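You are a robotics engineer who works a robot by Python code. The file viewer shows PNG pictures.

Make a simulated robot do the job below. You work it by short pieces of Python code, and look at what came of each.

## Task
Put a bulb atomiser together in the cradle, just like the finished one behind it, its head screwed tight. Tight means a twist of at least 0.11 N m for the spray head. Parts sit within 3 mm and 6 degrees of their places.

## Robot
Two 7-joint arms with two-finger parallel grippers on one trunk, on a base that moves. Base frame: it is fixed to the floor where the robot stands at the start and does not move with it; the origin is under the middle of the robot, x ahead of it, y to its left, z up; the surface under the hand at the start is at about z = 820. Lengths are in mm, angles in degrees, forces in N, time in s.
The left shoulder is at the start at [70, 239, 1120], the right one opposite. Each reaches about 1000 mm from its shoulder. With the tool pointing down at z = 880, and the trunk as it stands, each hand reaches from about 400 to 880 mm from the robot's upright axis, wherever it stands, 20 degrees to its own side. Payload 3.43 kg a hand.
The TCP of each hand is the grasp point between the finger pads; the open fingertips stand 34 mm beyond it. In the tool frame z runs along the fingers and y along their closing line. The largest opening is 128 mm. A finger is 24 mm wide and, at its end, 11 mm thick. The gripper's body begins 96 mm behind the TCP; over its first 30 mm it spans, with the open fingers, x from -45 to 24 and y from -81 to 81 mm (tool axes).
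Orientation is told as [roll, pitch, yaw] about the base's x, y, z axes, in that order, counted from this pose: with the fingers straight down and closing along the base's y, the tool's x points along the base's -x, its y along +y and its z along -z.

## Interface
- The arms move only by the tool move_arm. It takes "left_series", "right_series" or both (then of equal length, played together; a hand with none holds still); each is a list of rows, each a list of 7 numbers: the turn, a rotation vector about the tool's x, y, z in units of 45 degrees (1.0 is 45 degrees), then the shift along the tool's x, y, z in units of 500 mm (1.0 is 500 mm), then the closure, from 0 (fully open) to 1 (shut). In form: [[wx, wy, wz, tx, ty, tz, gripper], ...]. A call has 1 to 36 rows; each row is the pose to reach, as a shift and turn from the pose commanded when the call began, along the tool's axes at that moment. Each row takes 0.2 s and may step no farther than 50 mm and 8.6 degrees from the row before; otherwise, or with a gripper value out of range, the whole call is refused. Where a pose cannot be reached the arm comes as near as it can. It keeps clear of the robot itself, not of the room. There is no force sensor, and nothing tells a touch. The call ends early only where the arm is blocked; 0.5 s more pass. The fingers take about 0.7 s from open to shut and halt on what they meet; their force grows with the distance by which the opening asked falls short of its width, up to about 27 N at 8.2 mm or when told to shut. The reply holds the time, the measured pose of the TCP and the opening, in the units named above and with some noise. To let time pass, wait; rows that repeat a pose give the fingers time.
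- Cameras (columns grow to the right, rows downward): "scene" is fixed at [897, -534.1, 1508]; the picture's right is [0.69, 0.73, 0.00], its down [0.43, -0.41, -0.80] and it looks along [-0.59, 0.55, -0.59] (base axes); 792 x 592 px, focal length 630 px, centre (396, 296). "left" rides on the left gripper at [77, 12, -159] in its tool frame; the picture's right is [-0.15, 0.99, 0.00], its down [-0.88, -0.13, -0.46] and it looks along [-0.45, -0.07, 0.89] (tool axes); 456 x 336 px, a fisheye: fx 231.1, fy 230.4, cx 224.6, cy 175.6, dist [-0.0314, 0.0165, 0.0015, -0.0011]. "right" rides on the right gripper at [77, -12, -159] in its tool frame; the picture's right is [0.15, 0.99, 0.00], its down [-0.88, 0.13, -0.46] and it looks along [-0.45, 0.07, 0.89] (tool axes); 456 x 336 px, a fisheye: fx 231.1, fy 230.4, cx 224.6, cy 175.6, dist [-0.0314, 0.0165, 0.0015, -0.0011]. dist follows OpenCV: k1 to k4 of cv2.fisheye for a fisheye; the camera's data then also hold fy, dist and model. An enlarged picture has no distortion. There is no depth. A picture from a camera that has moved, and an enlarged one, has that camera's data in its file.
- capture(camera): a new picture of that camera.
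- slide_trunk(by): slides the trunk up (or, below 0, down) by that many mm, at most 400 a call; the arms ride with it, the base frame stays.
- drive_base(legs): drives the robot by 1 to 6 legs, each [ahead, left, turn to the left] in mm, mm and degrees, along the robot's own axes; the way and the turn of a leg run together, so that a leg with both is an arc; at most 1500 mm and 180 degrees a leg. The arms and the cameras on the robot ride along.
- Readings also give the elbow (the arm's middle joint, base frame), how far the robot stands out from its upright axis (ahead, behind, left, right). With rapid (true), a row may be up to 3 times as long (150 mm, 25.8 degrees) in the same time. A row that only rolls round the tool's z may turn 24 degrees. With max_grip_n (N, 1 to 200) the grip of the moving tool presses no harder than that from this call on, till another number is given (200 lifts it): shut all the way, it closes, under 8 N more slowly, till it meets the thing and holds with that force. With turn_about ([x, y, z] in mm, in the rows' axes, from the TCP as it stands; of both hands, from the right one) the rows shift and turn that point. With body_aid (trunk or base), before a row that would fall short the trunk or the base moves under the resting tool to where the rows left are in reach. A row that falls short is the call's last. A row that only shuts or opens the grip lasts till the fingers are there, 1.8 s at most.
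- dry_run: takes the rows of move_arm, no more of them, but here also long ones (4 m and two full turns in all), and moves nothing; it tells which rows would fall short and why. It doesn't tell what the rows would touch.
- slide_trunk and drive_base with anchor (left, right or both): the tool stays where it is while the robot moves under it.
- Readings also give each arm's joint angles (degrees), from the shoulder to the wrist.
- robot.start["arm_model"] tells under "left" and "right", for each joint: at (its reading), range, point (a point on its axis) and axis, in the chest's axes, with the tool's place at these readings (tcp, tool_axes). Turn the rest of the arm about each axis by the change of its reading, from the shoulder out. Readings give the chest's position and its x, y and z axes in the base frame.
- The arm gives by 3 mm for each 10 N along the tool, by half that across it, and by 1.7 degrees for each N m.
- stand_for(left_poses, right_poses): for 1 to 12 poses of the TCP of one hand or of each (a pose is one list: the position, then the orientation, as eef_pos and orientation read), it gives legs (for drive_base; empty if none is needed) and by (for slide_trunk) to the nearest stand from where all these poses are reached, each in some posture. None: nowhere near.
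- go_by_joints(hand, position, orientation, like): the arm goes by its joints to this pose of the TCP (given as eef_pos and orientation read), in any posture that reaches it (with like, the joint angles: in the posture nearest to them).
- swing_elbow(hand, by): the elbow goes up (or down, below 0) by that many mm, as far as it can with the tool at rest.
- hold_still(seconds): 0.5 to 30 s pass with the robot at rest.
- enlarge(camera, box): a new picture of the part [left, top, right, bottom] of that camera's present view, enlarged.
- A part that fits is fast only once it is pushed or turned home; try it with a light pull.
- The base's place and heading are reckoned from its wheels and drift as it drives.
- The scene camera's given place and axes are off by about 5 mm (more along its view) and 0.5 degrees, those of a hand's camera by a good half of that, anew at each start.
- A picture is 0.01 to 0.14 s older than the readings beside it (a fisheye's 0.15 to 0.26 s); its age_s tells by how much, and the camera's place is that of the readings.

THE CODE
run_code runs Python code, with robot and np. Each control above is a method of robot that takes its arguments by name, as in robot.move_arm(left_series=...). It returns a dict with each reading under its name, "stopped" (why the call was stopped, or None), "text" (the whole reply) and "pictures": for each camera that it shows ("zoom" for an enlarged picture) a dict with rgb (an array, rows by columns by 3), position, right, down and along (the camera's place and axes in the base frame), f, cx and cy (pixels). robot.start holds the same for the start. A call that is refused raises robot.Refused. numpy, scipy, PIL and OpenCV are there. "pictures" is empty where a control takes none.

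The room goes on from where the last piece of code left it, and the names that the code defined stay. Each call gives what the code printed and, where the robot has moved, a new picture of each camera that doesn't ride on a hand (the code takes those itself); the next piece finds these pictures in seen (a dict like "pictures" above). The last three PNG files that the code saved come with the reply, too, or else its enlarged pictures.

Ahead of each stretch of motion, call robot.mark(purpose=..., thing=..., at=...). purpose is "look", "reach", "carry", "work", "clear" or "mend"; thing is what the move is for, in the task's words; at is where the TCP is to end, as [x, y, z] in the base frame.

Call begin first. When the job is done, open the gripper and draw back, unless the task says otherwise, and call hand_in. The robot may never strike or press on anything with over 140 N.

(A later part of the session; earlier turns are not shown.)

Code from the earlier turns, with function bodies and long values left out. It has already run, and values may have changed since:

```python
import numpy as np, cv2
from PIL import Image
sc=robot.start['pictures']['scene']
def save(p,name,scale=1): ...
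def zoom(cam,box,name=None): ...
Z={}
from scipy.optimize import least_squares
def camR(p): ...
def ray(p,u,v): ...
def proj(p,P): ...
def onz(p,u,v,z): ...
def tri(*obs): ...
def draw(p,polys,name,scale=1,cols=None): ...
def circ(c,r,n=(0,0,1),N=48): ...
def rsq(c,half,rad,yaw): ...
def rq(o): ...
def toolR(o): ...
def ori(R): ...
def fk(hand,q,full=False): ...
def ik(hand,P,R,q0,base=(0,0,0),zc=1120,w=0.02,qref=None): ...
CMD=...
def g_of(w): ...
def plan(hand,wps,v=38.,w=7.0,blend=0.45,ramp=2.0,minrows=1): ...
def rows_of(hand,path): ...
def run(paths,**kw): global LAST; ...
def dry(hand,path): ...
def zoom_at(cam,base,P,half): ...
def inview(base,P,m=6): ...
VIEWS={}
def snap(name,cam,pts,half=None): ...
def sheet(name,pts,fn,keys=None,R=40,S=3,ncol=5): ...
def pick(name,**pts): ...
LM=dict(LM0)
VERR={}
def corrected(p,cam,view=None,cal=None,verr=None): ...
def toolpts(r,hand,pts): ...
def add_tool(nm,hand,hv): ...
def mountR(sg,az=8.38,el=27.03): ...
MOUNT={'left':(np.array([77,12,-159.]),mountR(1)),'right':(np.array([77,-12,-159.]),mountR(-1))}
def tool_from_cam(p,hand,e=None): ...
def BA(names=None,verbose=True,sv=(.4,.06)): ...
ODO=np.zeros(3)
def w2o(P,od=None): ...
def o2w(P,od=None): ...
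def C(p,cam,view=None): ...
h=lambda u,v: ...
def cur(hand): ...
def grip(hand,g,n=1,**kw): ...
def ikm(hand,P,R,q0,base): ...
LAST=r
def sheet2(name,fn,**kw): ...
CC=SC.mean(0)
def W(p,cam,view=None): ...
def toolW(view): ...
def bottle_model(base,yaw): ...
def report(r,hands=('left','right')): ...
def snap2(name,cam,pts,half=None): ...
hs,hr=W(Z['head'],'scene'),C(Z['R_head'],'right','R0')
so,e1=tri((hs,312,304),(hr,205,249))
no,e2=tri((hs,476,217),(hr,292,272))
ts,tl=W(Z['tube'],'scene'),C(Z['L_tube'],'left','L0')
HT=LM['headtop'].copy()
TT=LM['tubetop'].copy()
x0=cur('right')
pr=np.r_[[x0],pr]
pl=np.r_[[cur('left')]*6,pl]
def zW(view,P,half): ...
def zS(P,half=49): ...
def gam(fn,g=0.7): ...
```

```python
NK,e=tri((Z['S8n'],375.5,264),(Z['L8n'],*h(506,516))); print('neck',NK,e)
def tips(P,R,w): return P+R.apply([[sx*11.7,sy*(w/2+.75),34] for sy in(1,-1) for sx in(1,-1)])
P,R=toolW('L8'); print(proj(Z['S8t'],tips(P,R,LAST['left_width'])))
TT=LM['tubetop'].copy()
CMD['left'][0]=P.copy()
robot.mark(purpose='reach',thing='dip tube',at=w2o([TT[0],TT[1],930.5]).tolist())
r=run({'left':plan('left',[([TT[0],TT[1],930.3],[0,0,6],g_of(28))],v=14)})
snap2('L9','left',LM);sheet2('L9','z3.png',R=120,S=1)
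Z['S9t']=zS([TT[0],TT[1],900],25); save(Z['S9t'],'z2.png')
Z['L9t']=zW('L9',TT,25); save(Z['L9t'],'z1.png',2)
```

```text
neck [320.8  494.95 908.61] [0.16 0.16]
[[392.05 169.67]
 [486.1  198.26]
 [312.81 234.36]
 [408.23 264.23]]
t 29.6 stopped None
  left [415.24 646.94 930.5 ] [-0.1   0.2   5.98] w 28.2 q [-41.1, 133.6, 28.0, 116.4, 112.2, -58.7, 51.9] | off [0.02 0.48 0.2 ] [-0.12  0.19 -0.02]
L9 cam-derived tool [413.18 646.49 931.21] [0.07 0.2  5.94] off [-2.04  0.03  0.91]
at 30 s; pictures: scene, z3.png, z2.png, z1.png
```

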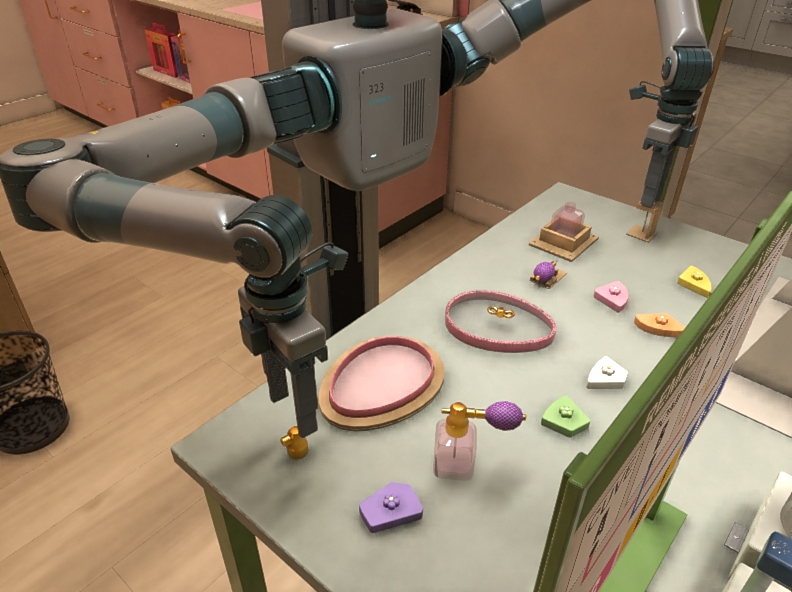

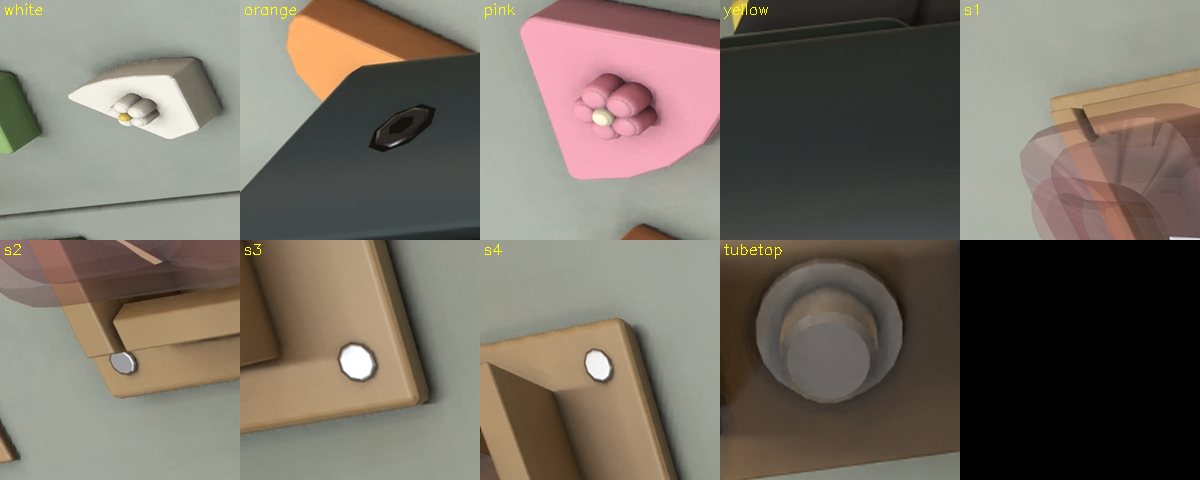

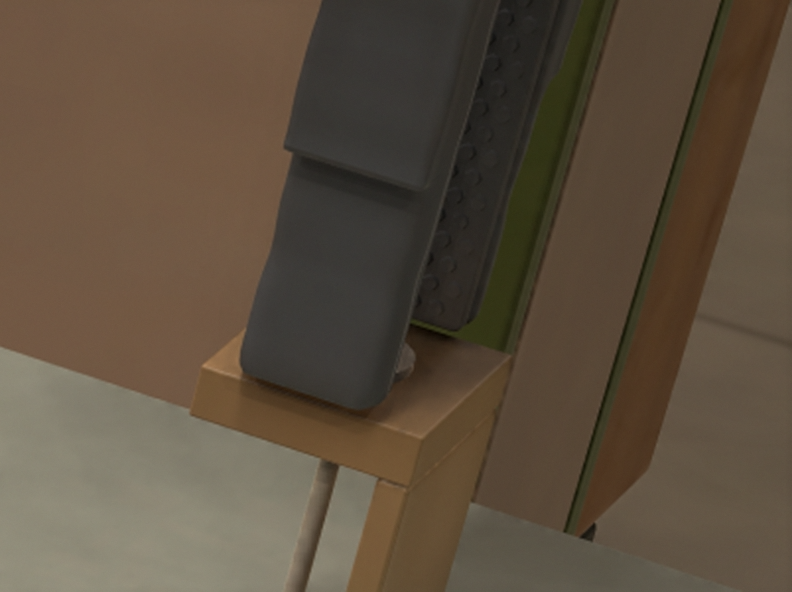

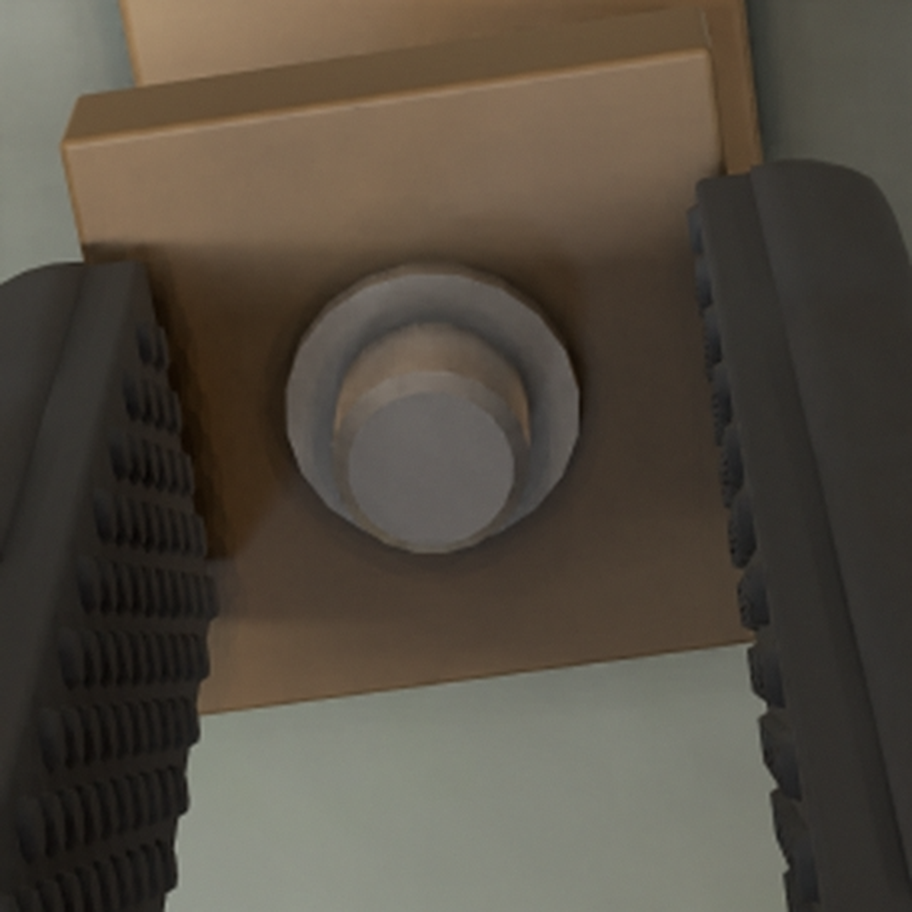

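```python
pick('L9',white=(125,118),pink=(602,117),s3=(357,362),s4=(599,365),tubetop=(828,363))
BA(sv=(.7,.08),verbose=False); P,R=toolW('L9'); TT=LM['tubetop'].copy(); print(P,ori(R),TT,'knob in tool',R.inv().apply(TT-P))
dxy=np.r_[(TT-P)[:2],0]
x=cur('left'); x[:3]+=dxy; x[6]=g_of(22); x2=x.copy(); x2[6]=1
r=run({'left':np.array([x,x2])},max_grip_n=12)
CMD['left'][0]=P+dxy
snap2('L10','left',LM)
Z['S10t']=zS([TT[0],TT[1],880],35); save(Z['S10t'],'z2.png')
Z['L10t']=zW('L10',TT,25); save(Z['L10t'],'z1.png',2)
```

```text
[413.8  647.09 930.54] [0.01 0.12 6.01] [415.26 646.13 904.36] knob in tool [-1.4  -1.11 26.18]
t 31.3 stopped None
  left [416.46 646.21 932.  ] [-0.1   0.3   5.98] w 11.1 q [-41.2, 133.8, 28.2, 116.2, 112.5, -58.7, 51.9] | off [-0.22  0.71  1.7 ] [-0.13  0.29 -0.02]
L10 cam-derived tool [416.17 645.79 931.21] [-0.09  0.16  5.9 ] off [ 0.91 -0.34  0.67]
at 31 s; pictures: scene, z2.png, z1.png
```

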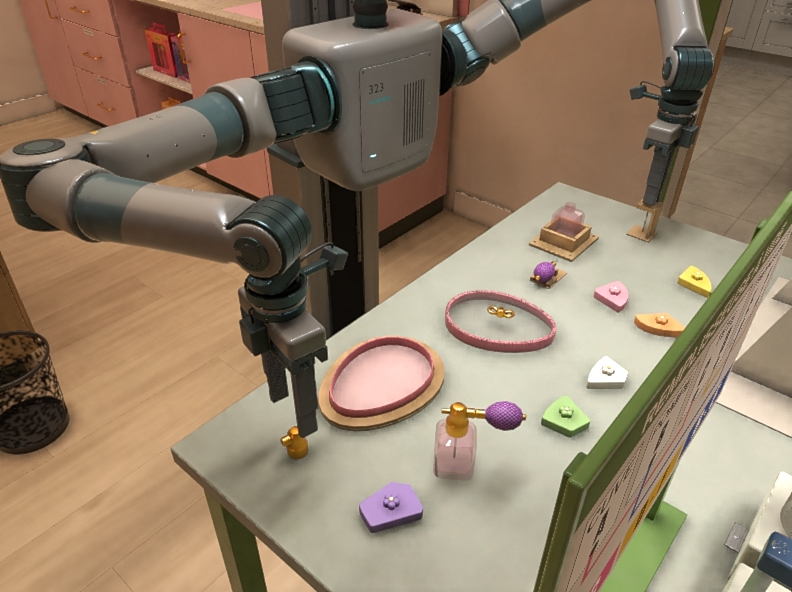

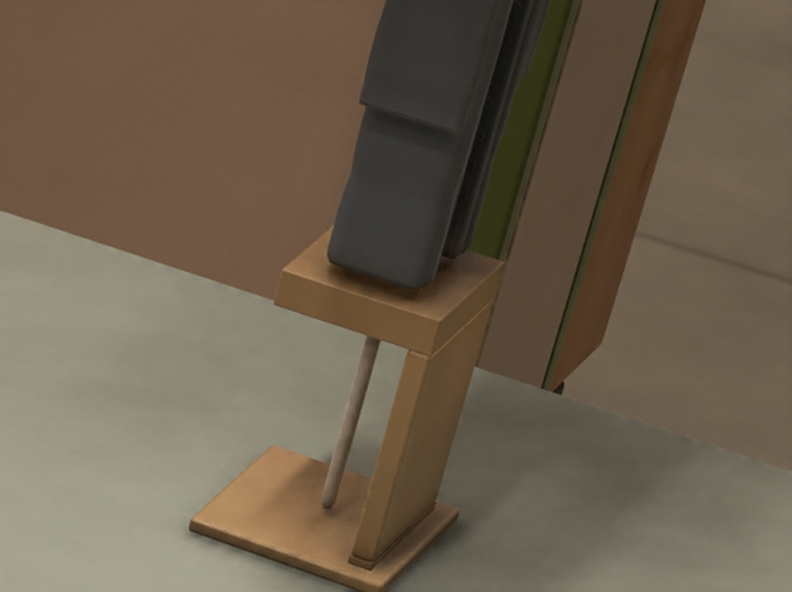

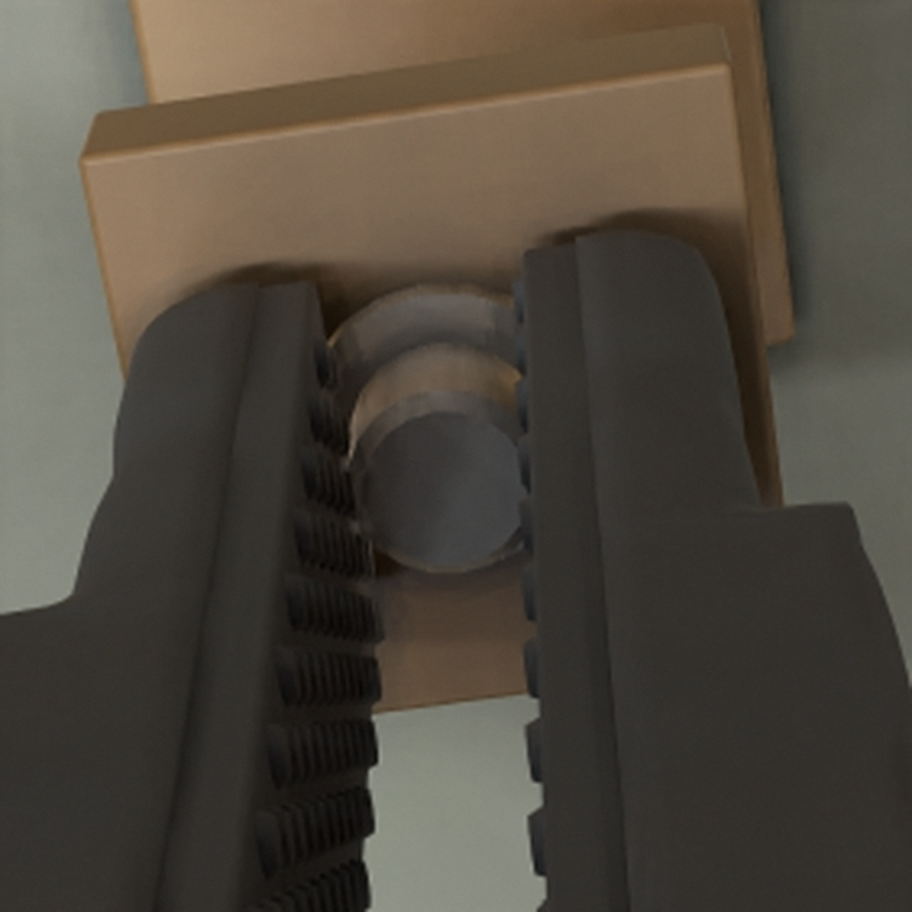

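```python
x=cur('left')
robot.mark(purpose='carry',thing='dip tube',at=w2o([NK[0],NK[1],945]).tolist())
pl=plan('left',[([x[0],x[1],1050],[0,0,6],1),([NK[0]+8,NK[1]+13,1045],[0,0,6],1),([NK[0],NK[1],1026],[0,0,6],1)],v=24,blend=0.28,ramp=3)
print(pl[:,:3].round()); dry('left',pl)
r=run({'left':pl})
snap2('L11','left',LM); sheet2('L11','z3.png',R=120,S=1)
Z['S11']=zS([NK[0],NK[1],950],49); save(Z['S11'],'z2.png')
Z['L11']=zW('L11',[NK[0],NK[1],945],32); save(Z['L11'],'z1.png',2)
```

```text
[[ 415.  646.  934.]
 [ 415.  646.  946.]
 [ 415.  646.  964.]
 [ 415.  646.  987.]
 [ 415.  646. 1009.]
 [ 414.  644. 1032.]
 [ 406.  631. 1047.]
 [ 394.  612. 1049.]
 [ 382.  593. 1048.]
 [ 370.  574. 1047.]
 [ 358.  555. 1047.]
 [ 346.  536. 1046.]
 [ 334.  517. 1045.]
 [ 326.  503. 1038.]
 [ 322.  497. 1029.]
 [ 321.  495. 1026.]]
16 rows: every row is in reach
t 34.9 stopped None
  left [ 321.86  496.38 1027.8 ] [0.   0.2  5.98] w 11.1 q [-38.7, 140.7, 52.7, 130.8, 120.4, -67.5, 78.4] | off [1.06 1.43 1.8 ] [-0.02  0.2  -0.02]
L11 cam-derived tool [ 319.89  495.29 1028.3 ] [0.19 0.19 5.81] off [-0.91  0.34  2.3 ]
at 35 s; pictures: scene, z3.png, z2.png, z1.png
```

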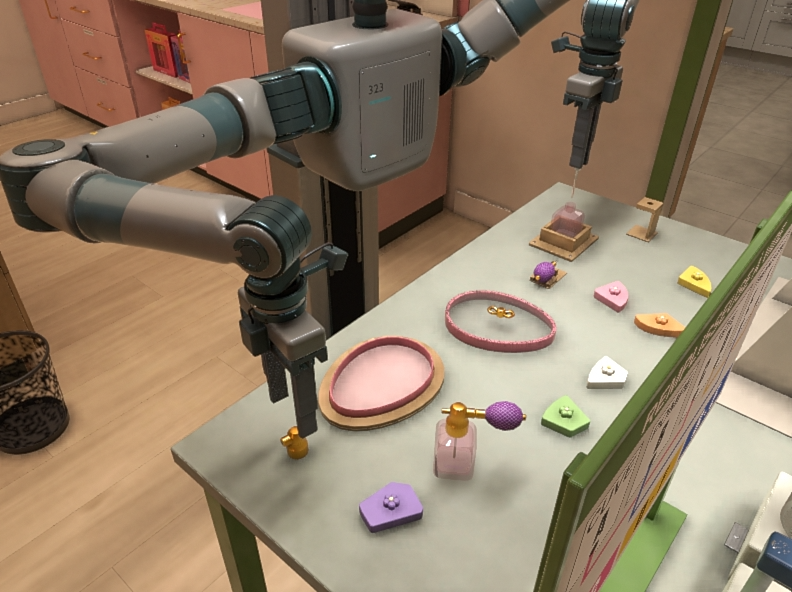

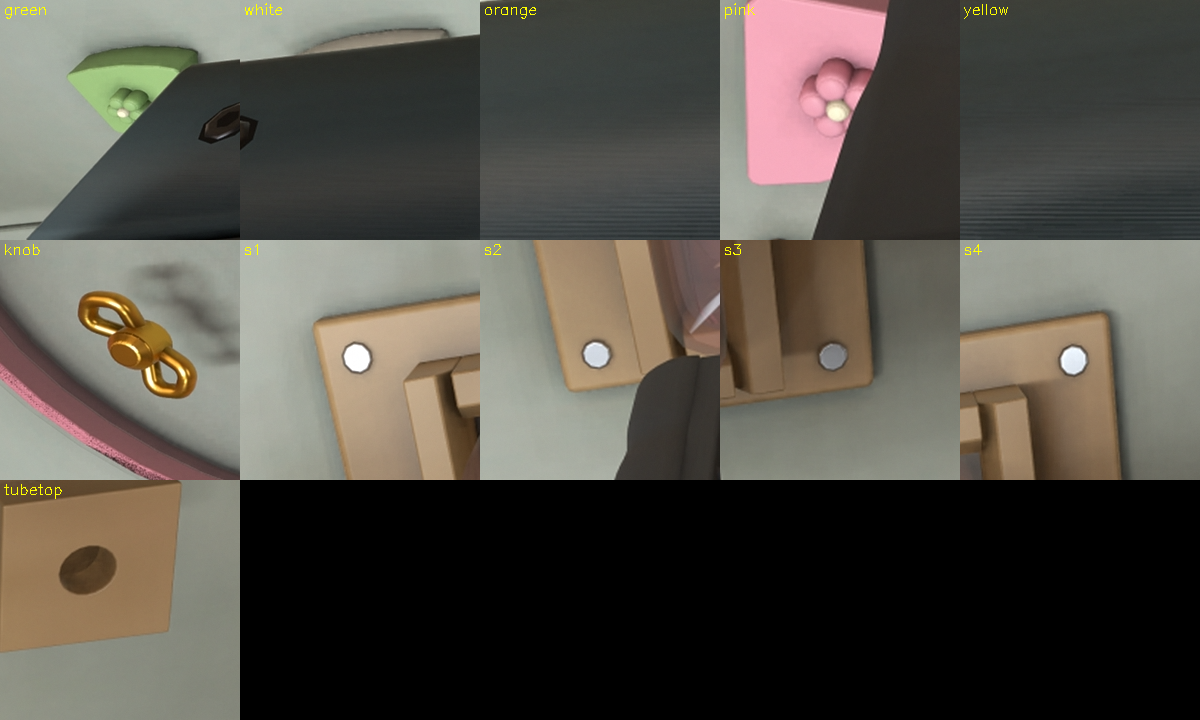

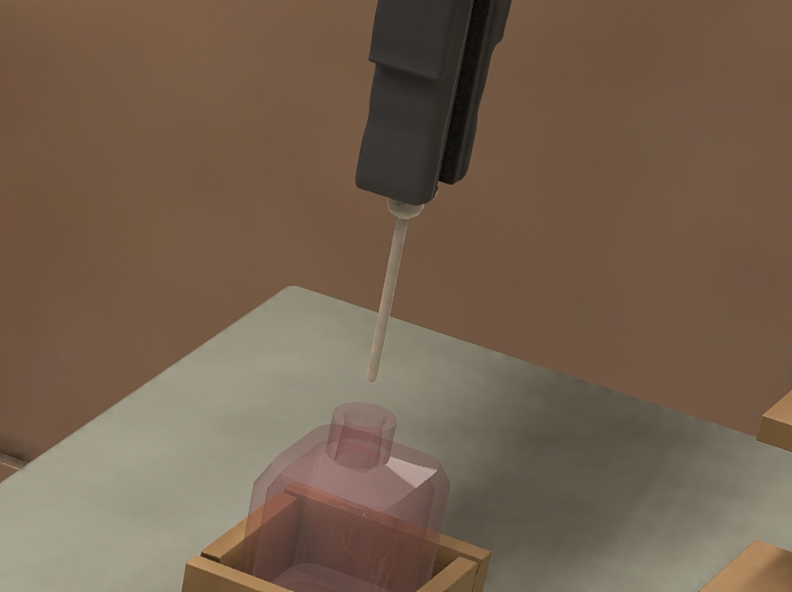

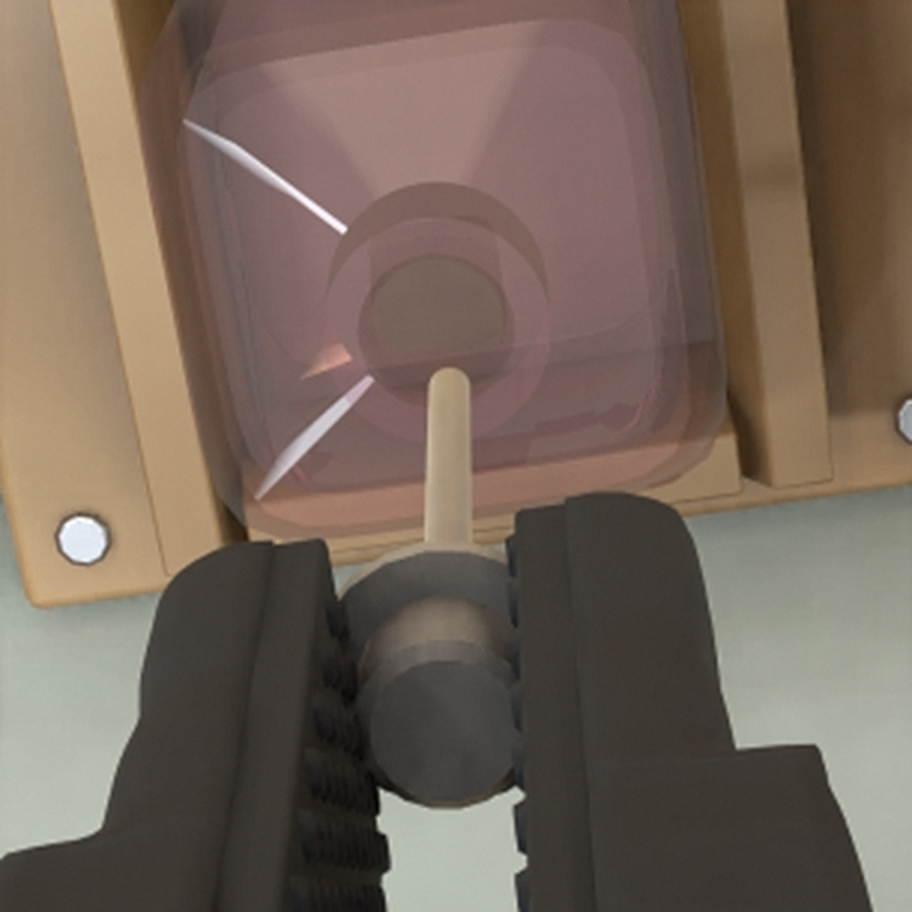

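```python
for n in VIEWS:
    if 'obs' in VIEWS[n] and n in('L11',): VIEWS[n]['obs'].pop('tubetop',None)
pick('L11',green=(122,113),pink=(837,111),knob=(126,350),s1=(357,357),s2=(596,354),s3=(833,355),s4=(1073,360))
BA(sv=(.7,.08),verbose=False); P,R=toolW('L11'); print(P,ori(R),ODO)
l11=zW('L11',[NK[0],NK[1],945],32); s11=zS([NK[0],NK[1],950],49)
for a in('cx','cy','f'): l11[a]=Z['L11'][a]; s11[a]=Z['S11'][a]
l11['rgb']=Z['L11']['rgb']
tip,e=tri((s11,372.5,377.5),(l11,*h(449,386))); print('tip',tip,e,R.inv().apply(tip-P))
nk,e=tri((s11,364.5,418),(l11,*h(436,329))); print('neck',nk,e)
kt=onz(l11,*h(442,731),P[2]-26.2); print('knob top',kt,R.inv().apply(kt-P))
print('plug bottom',onz(s11,404,212,984))
SC=np.array([LM[k] for k in('s1','s2','s3','s4')]); CC=SC.mean(0);print(CC)
```

```text
[ 321.26  496.14 1029.46] [0.16 0.13 5.96] [ 0.37 -3.04 -0.09]
tip [321.21 495.73 923.53] [0.61 0.61] [ -0.15  -0.7  105.93]
neck [320.85 494.92 908.5 ] [0.07 0.07]
knob top [ 320.93  495.91 1003.26] [ 0.29 -0.26 26.2 ]
plug bottom [321.73 493.17 984.  ]
[320.97 495.71 827.92]
at 35 s; pictures: 280_zoom.png, 281_zoom.png
```

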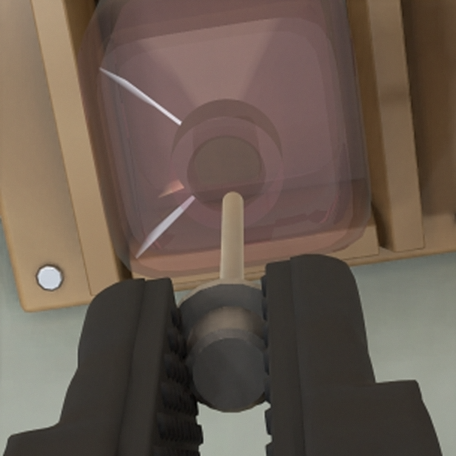

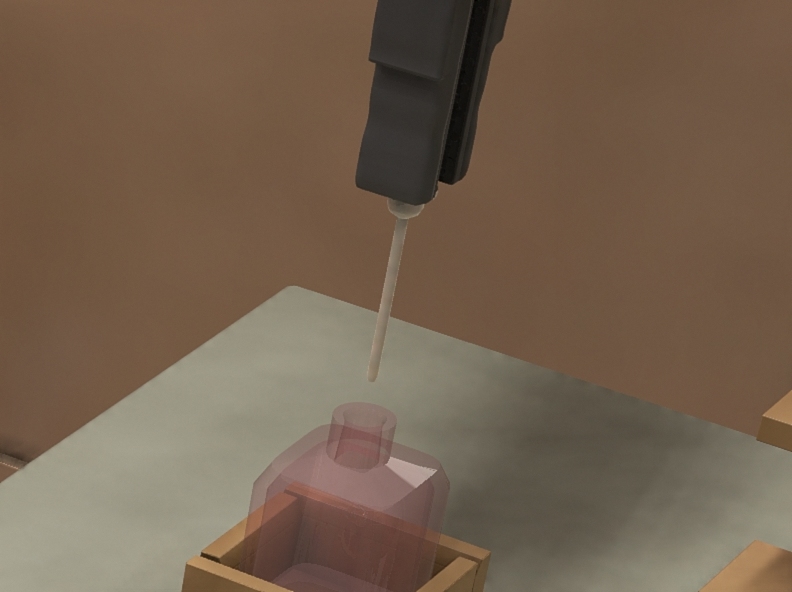

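```python
NK=nk.copy()
CMD['left'][0]=P.copy()
T=np.array([P[0]-0.2,P[1]-0.9,944.5])
robot.mark(purpose='carry',thing='dip tube',at=w2o(T).tolist())
pl=plan('left',[(T+[0,0,55],[0,0,6],1),(T+[0,0,14],[0,0,6],1)],v=15,ramp=2)
pl=np.r_[pl[:-1],[np.r_[T+[0,0,dz],0,0,6,1] for dz in(12,7.5,4,1.5,0)]]
print(pl[:,:3])
r=run({'left':pl})
snap2('L12','left',LM); sheet2('L12','z3.png',R=120,S=1,keys=['s1','s2','s3','s4','pink','knob'])
Z['S12']=zS([NK[0],NK[1],900],28); save(Z['S12'],'z2.png')
Z['L12']=zW('L12',[NK[0],NK[1],908],28); save(Z['L12'],'z1.png',2)
```

```text
[[ 321.23  496.03 1025.91]
 [ 321.16  495.71 1015.27]
 [ 321.08  495.36 1001.08]
 [ 321.06  495.24  986.89]
 [ 321.06  495.24  972.69]
 [ 321.06  495.24  962.05]
 [ 321.06  495.24  956.5 ]
 [ 321.06  495.24  952.  ]
 [ 321.06  495.24  948.5 ]
 [ 321.06  495.24  946.  ]
 [ 321.06  495.24  944.5 ]]
t 37.3 stopped None
  left [322.63 493.34 945.5 ] [0.4  0.3  5.89] w 11.2 q [-46.8, 142.8, 47.7, 134.5, 107.7, -59.3, 85.8] | off [ 1.58 -1.89  1.  ] [ 0.37  0.34 -0.11]
L12 cam-derived tool [320.78 493.74 946.45] [0.23 0.08 5.93] off [-0.28 -1.49  1.95]
at 37 s; pictures: scene, z3.png, z2.png, z1.png
```

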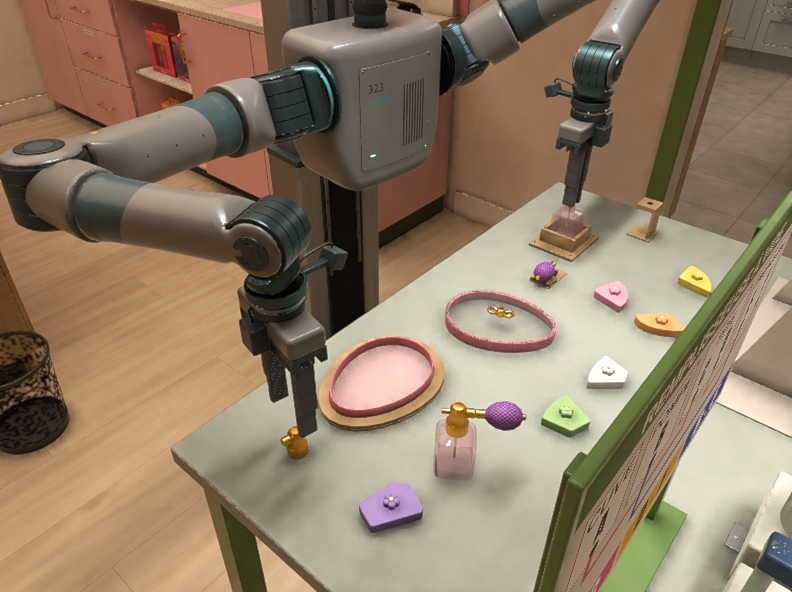

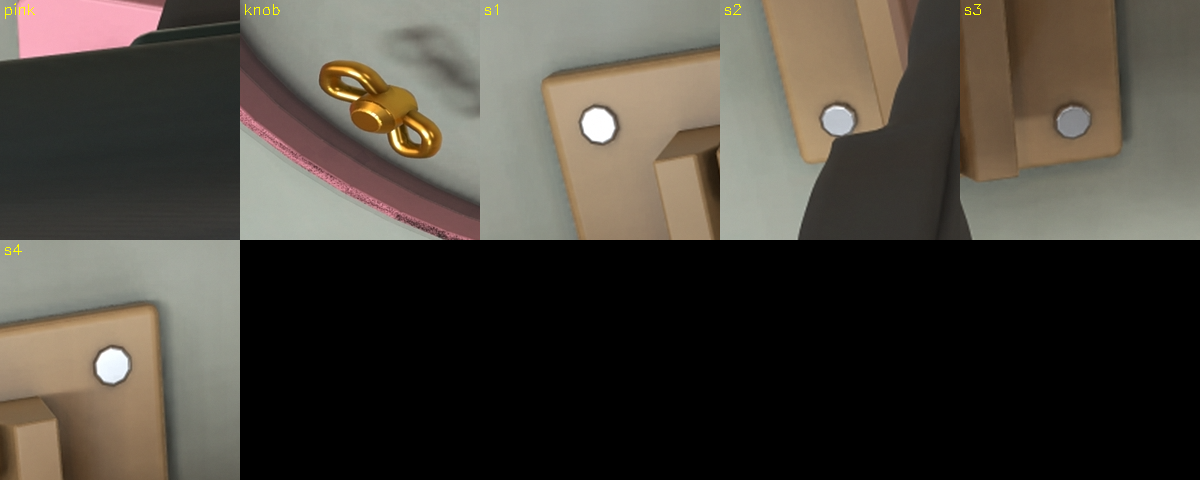

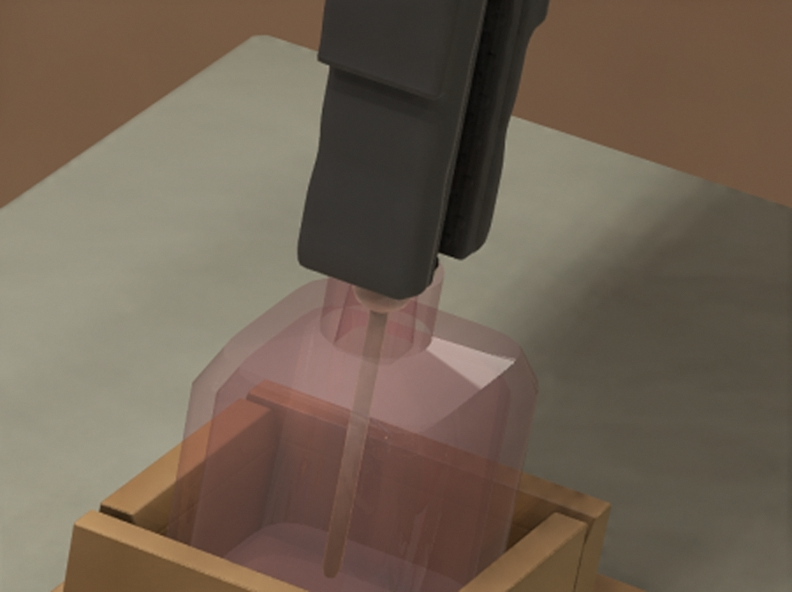

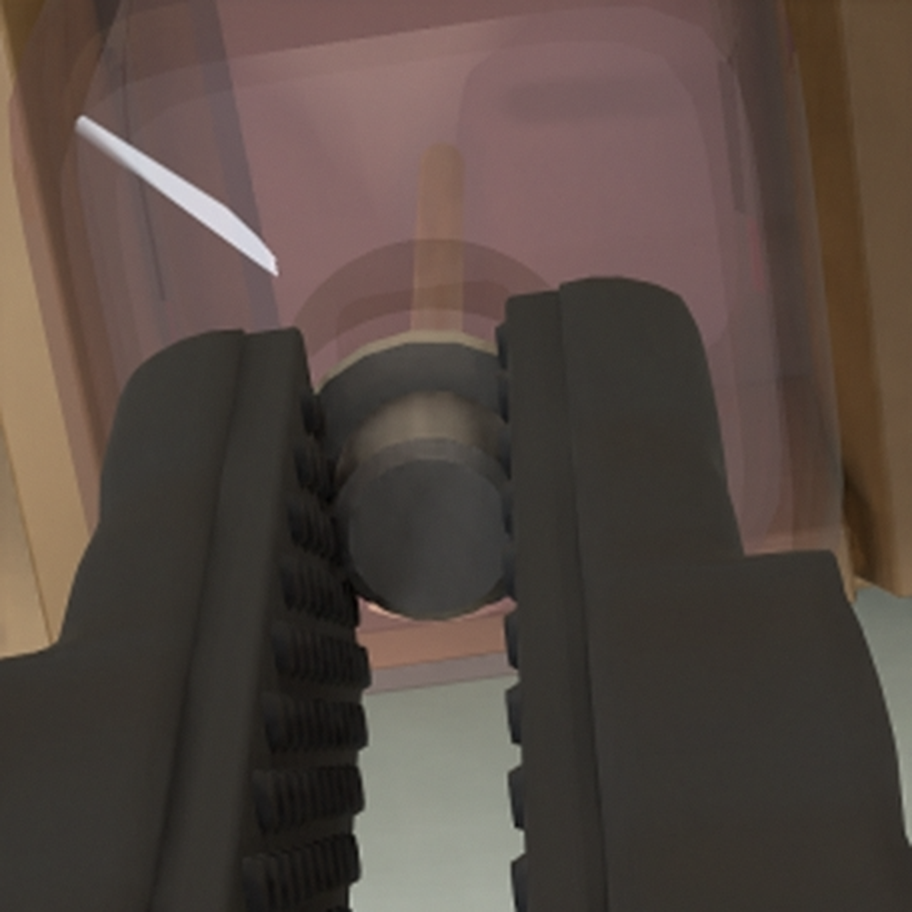

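```python
pick('L12',knob=(365,119),s1=(599,124),s2=(839,119),s3=(1073,120),s4=(112,365))
def pnp(view,sv=(1.5,.12)):
    d=VIEWS[view]
    def f(e):
        cp=corrected(d['base'],d['cam'],verr=e); res=[e/np.repeat(sv,3)]
        for k,uv in d['obs'].items():
            q=dict(d['z'][k]); q.update({a:cp[a] for a in('position','right','down','along')}); res.append((proj(q,w2o(LM[k]))-uv)/max(1,q['f']/1500))
        return np.concatenate(res)
    s=least_squares(f,np.zeros(6)); VERR[view]=s.x; P,R=toolW(view); print(view,'tool',P,ori(R),'err',s.x,'res',np.abs(s.fun[6:]).max()); return P,R
P,R=pnp('L12')
l12=zW('L12',[NK[0],NK[1],908],28) if False else dict(Z['L12'],**{a:W(VIEWS['L12']['base'],'left','L12')[a] for a in('position','right','down','along')})
tip,e=tri((Z['S12'],330.5,571),(l12,*h(441,160))); print('tip',tip,e,R.inv().apply(tip-P),'below neck',NK[2]-tip[2])
fs=W(Z['fin'],'scene');fr=C(Z['R1_fin'],'right','R1'); print('finished tip',tri((fs,236,434),(fr,*h(233,370))))
print('loose bottle neck',tri((C(Z['R2_bottle'],'right','R2'),*h(422,514)),(W(Z['S2b'],'scene'),388.5,185)))
```

```text
L12 tool [321.11 494.02 946.82] [0.31 0.07 5.96] err [0.35 0.02 0.38 0.08 0.01 0.03] res 0.8211283527252873
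tip [321.23 494.84 841.98] [0.02 0.02] [ -0.33   0.25 104.84] below neck 66.51406139584776
finished tip (array([551.68, -98.12, 832.34]), array([0.12, 0.12]))
loose bottle neck (array([ 617.48, -240.72,  899.6 ]), array([0.18, 0.18]))
at 37 s; pictures: none, as the robot has not moved
```

```python
x=cur('left')
robot.mark(purpose='work',thing='dip tube',at=w2o(x[:3]-[0,0,3]).tolist())
r=run({'left':np.array([x-[0,-.3,1.5,0,0,0,0],x-[0,-.5,3,0,0,0,0]])})
snap2('L13','left',LM); sheet2('L13','z3.png',R=120,S=1,keys=['s1','s2','s3','s4','knob'])
Z['S13']=zS([NK[0],NK[1],900],28); save(Z['S13'],'z2.png')
Z['L13']=zW('L13',[NK[0],NK[1],908],28); save(Z['L13'],'z1.png',2)
```

```text
t 38.1 stopped None
  left [322.53 493.84 945.1 ] [ 0.3  -0.1   5.99] w 11.1 q [-46.7, 142.8, 47.6, 134.7, 107.3, -59.1, 86.1] | off [ 1.48 -1.89  3.6 ] [ 0.31 -0.07 -0.01]
L13 cam-derived tool [320.74 494.86 947.18] [ 0.12 -0.08  5.98] off [-0.31 -0.88  5.68]
at 38 s; pictures: scene, z3.png, z2.png, z1.png
```

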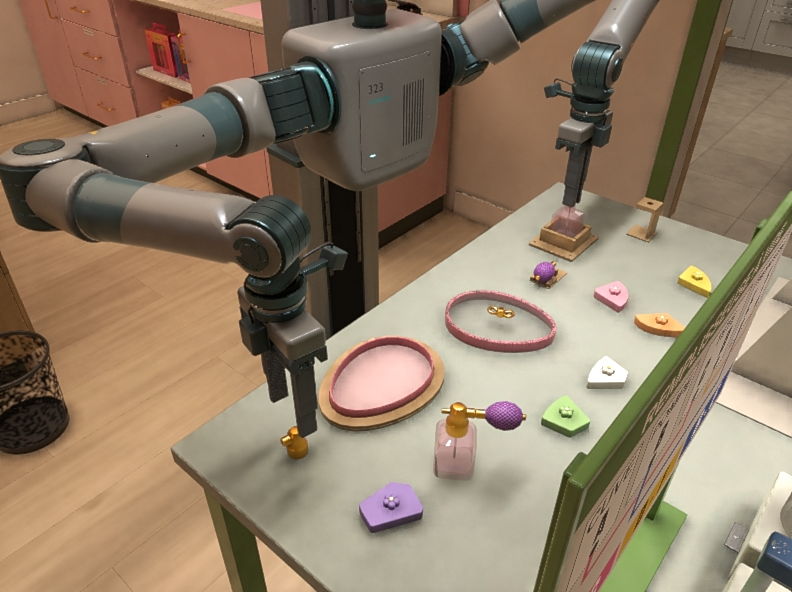

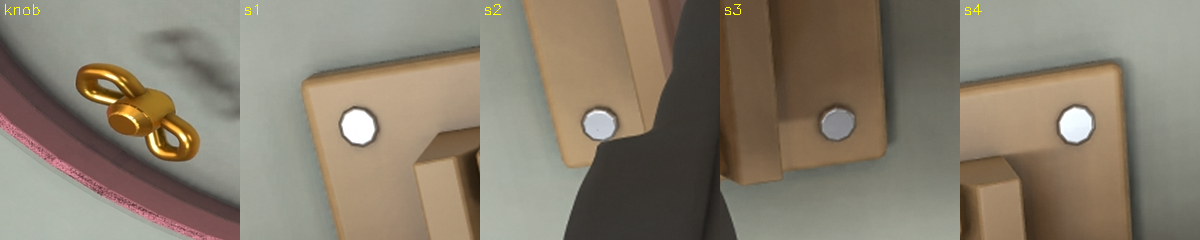

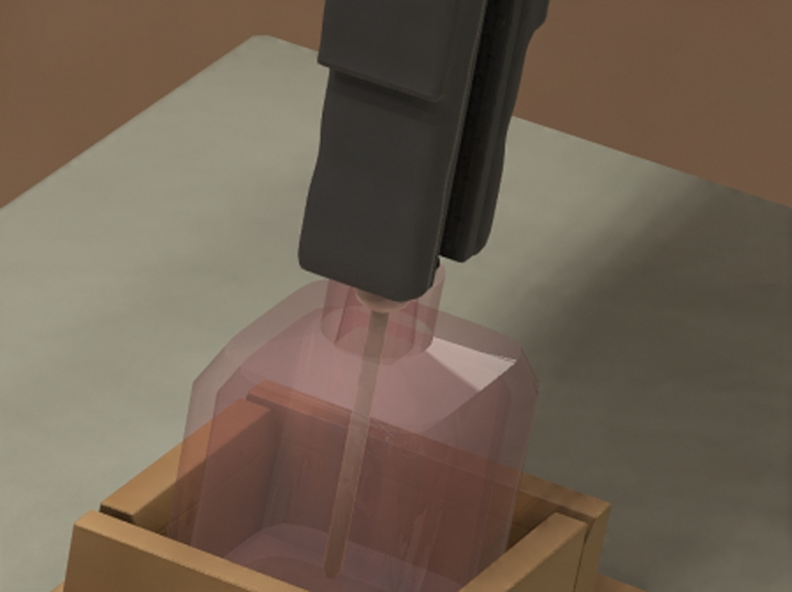

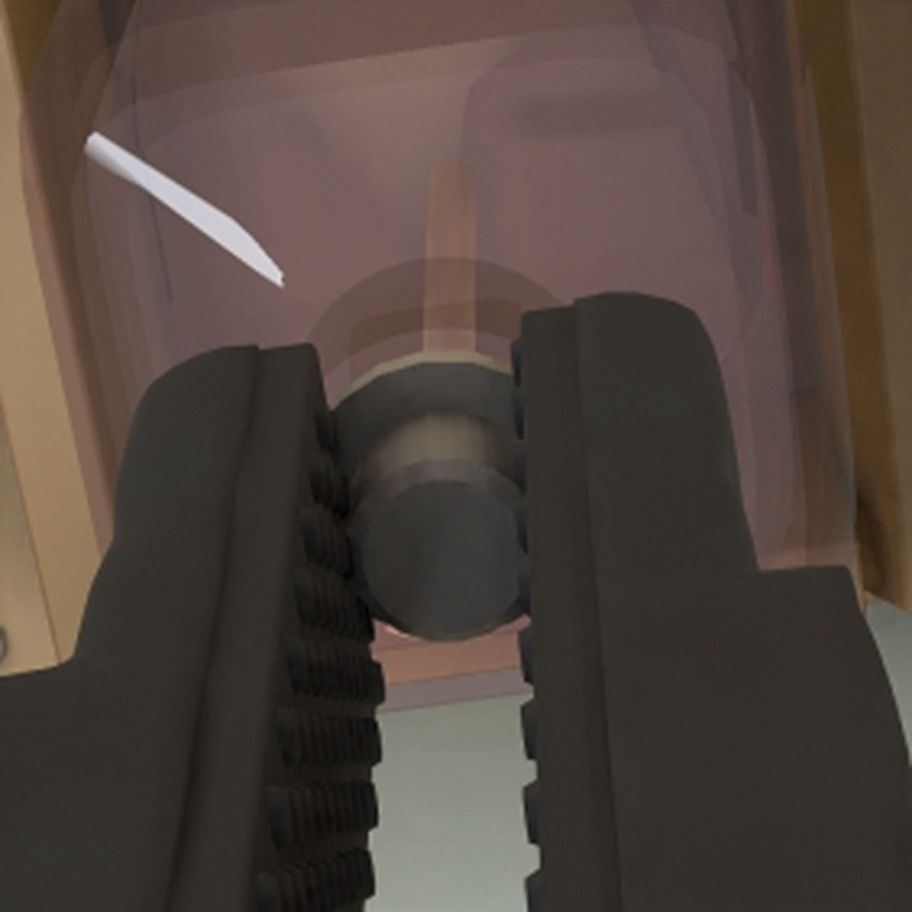

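```python
x=cur('left')
robot.mark(purpose='clear',thing='dip tube',at=w2o([330,760,985]).tolist())
a=x+[0,0,4.3,0,0,0,0]; b_=a.copy(); b_[6]=g_of(34); b_[2]+=0.7
r=run({'left':np.array([a,a,b_])})
pl=plan('left',[([x[0],x[1]+3,1000],[0,0,6],g_of(34)),([330,760,985],[0,0,6],g_of(34))],v=34,blend=0.45)
PR,RR=toolW('R8'); HT=LM['headtop'].copy(); print(PR,HT)
CMD['right'][0]=PR.copy()
pr=plan('right',[([HT[0],HT[1],895],[0,0,-96.7],g_of(56)),([HT[0],HT[1],857.5],[0,0,-96.7],g_of(48))],v=12)
dry('left',pl);dry('right',pr)
robot.mark(purpose='reach',thing='spray head',at=w2o([HT[0],HT[1],857.5]).tolist())
r=run({'left':pl,'right':pr})
snap2('R14','right',LM); snap2('L14','left',LM)
Z['R14']=zW('R14',HT+[0,0,-20],36); save(Z['R14'],'z1.png',2)
Z['S14']=zS(HT+[0,0,-10],49); save(Z['S14'],'z2.png')
Z['L14']=zW('L14',NK,28); save(Z['L14'],'z3.png',2)
```

```text
t 39.2 stopped None
  left [321.83 494.24 944.9 ] [0.3  0.1  5.99] w 34.0 q [-46.7, 142.9, 47.5, 134.8, 107.3, -59.0, 86.1] | off [ 0.78 -1.49 -1.6 ] [ 0.29  0.13 -0.01]
[ 390.95 -238.95  927.57] [ 388.9  -238.34  860.59]
12 rows: every row is in reach
8 rows: every row is in reach
t 42.5 stopped None
  left [329.9  757.56 983.4 ] [0.   0.   5.89] w 34.0 q [-29.2, 104.4, 36.9, 121.8, 104.2, -89.2, 45.7] | off [-0.1  -2.44 -1.6 ] [ 0.    0.   -0.11]
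  right [ 387.93 -237.55  858.7 ] [  0.2    0.   -96.61] w 47.8 q [101.6, 79.2, -107.3, 105.7, -89.8, 83.6, -57.3] | off [-0.97  0.79  1.2 ] [-0.02 -0.2   0.09]
R14 cam-derived tool [ 389.55 -238.06  857.62] [  0.07  -0.22 -96.55] off [0.65 0.28 0.12]
L14 cam-derived tool [329.65 758.52 983.86] [-0.02 -0.04  5.88] off [-0.35 -1.48 -1.14]
at 43 s; pictures: scene, z1.png, z2.png, z3.png
```

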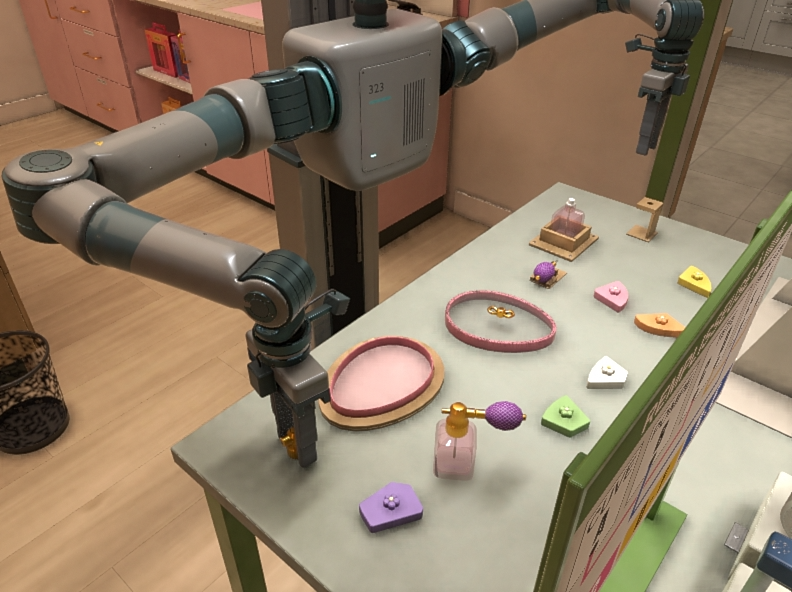

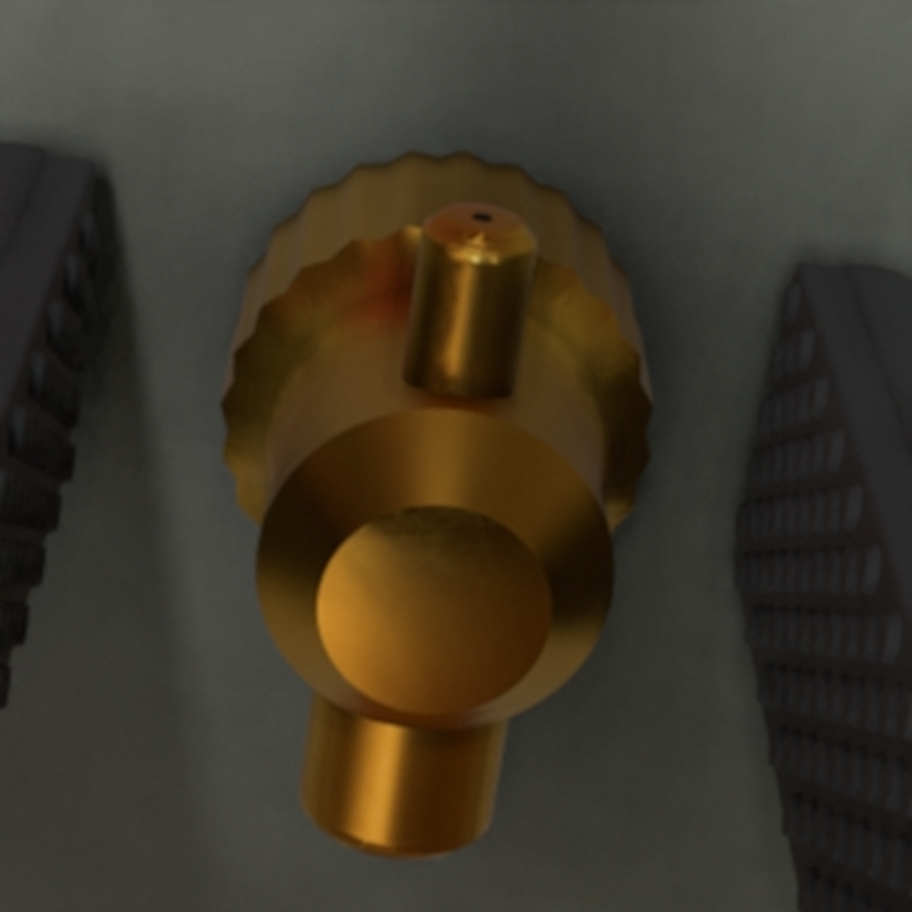

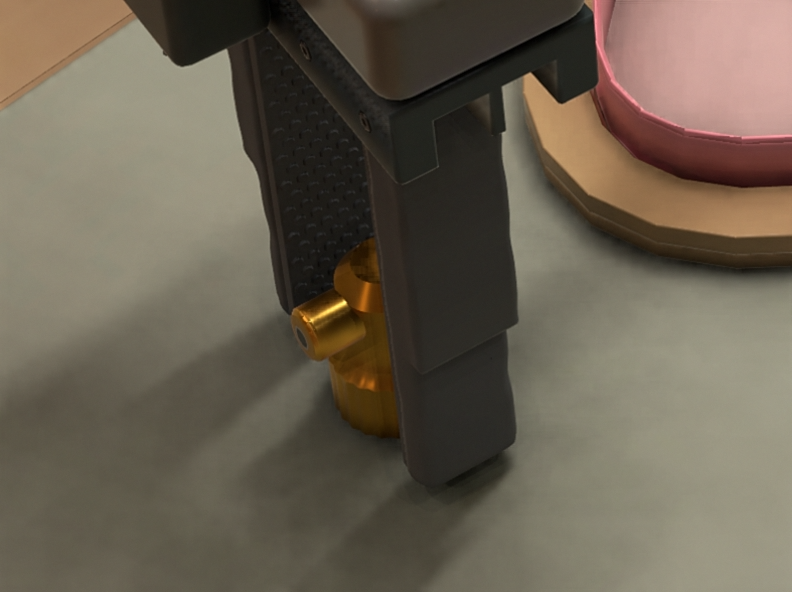

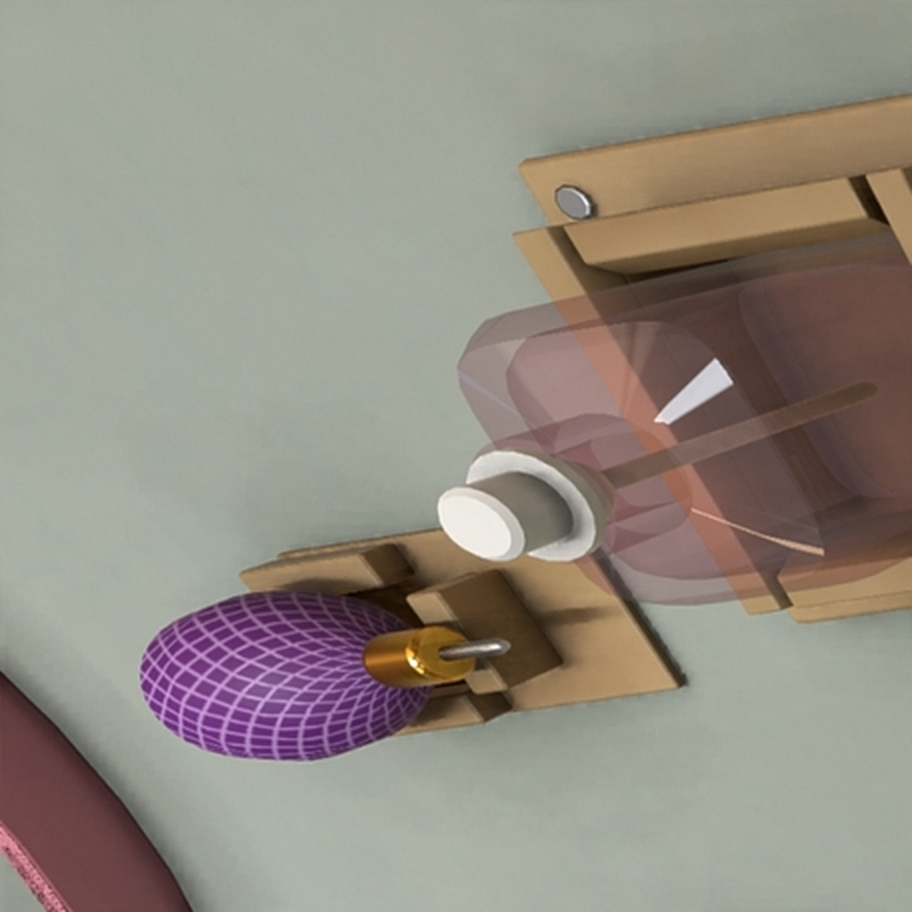

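```python
def inTool(p,hand):
    t,M=MOUNT[hand]; q=dict(p); q['position']=t; q['right'],q['down'],q['along']=M
    return corrected(q,hand)
def headmodel(top,ax=(0,0,1),sdir=None):
    top=np.array(top,float); ax=np.array(ax,float); dn=lambda d:top-ax*d
    m=[circ(top,6.7,ax),circ(dn(5),10.6,ax),circ(dn(26),14.3,ax),circ(dn(41),14.3,ax)]
    if sdir is not None:
        s=np.array(sdir,float); m+=[circ(dn(11)+s*21,6,s),circ(dn(11)+s*21,2,s),circ(dn(11)-s*20.3,3.3,s)]
    return m
t14=inTool(Z['R14'],'right')
ht=onz(t14,*h(434.5,610),-3.0); print(ht)
print('nozzle hole',onz(t14,*h(482,216),8.0))
draw(t14,headmodel(ht,(0,0,-1),(-1,0,0))+[np.array([[11.7,-24.7,34],[-11.7,-24.7,34],[-11.7,24.7,34],[11.7,24.7,34],[11.7,-24.7,34]])],'z1.png',2)
sheet2('L14','z3.png',R=120,S=1)
P,R=toolW('R14')
draw(Z['S14'],headmodel(HT,(0,0,1),(np.cos(np.radians(-96.65)),np.sin(np.radians(-96.65)),0))+[tips(P,R,47.8)[[0,1,3,2,0]]],'z2.png',1.3)
```

```text
[-0.37  0.91 -3.  ]
nozzle hole [20.69  0.63  8.  ]
at 43 s; pictures: z1.png, z3.png, z2.png
```

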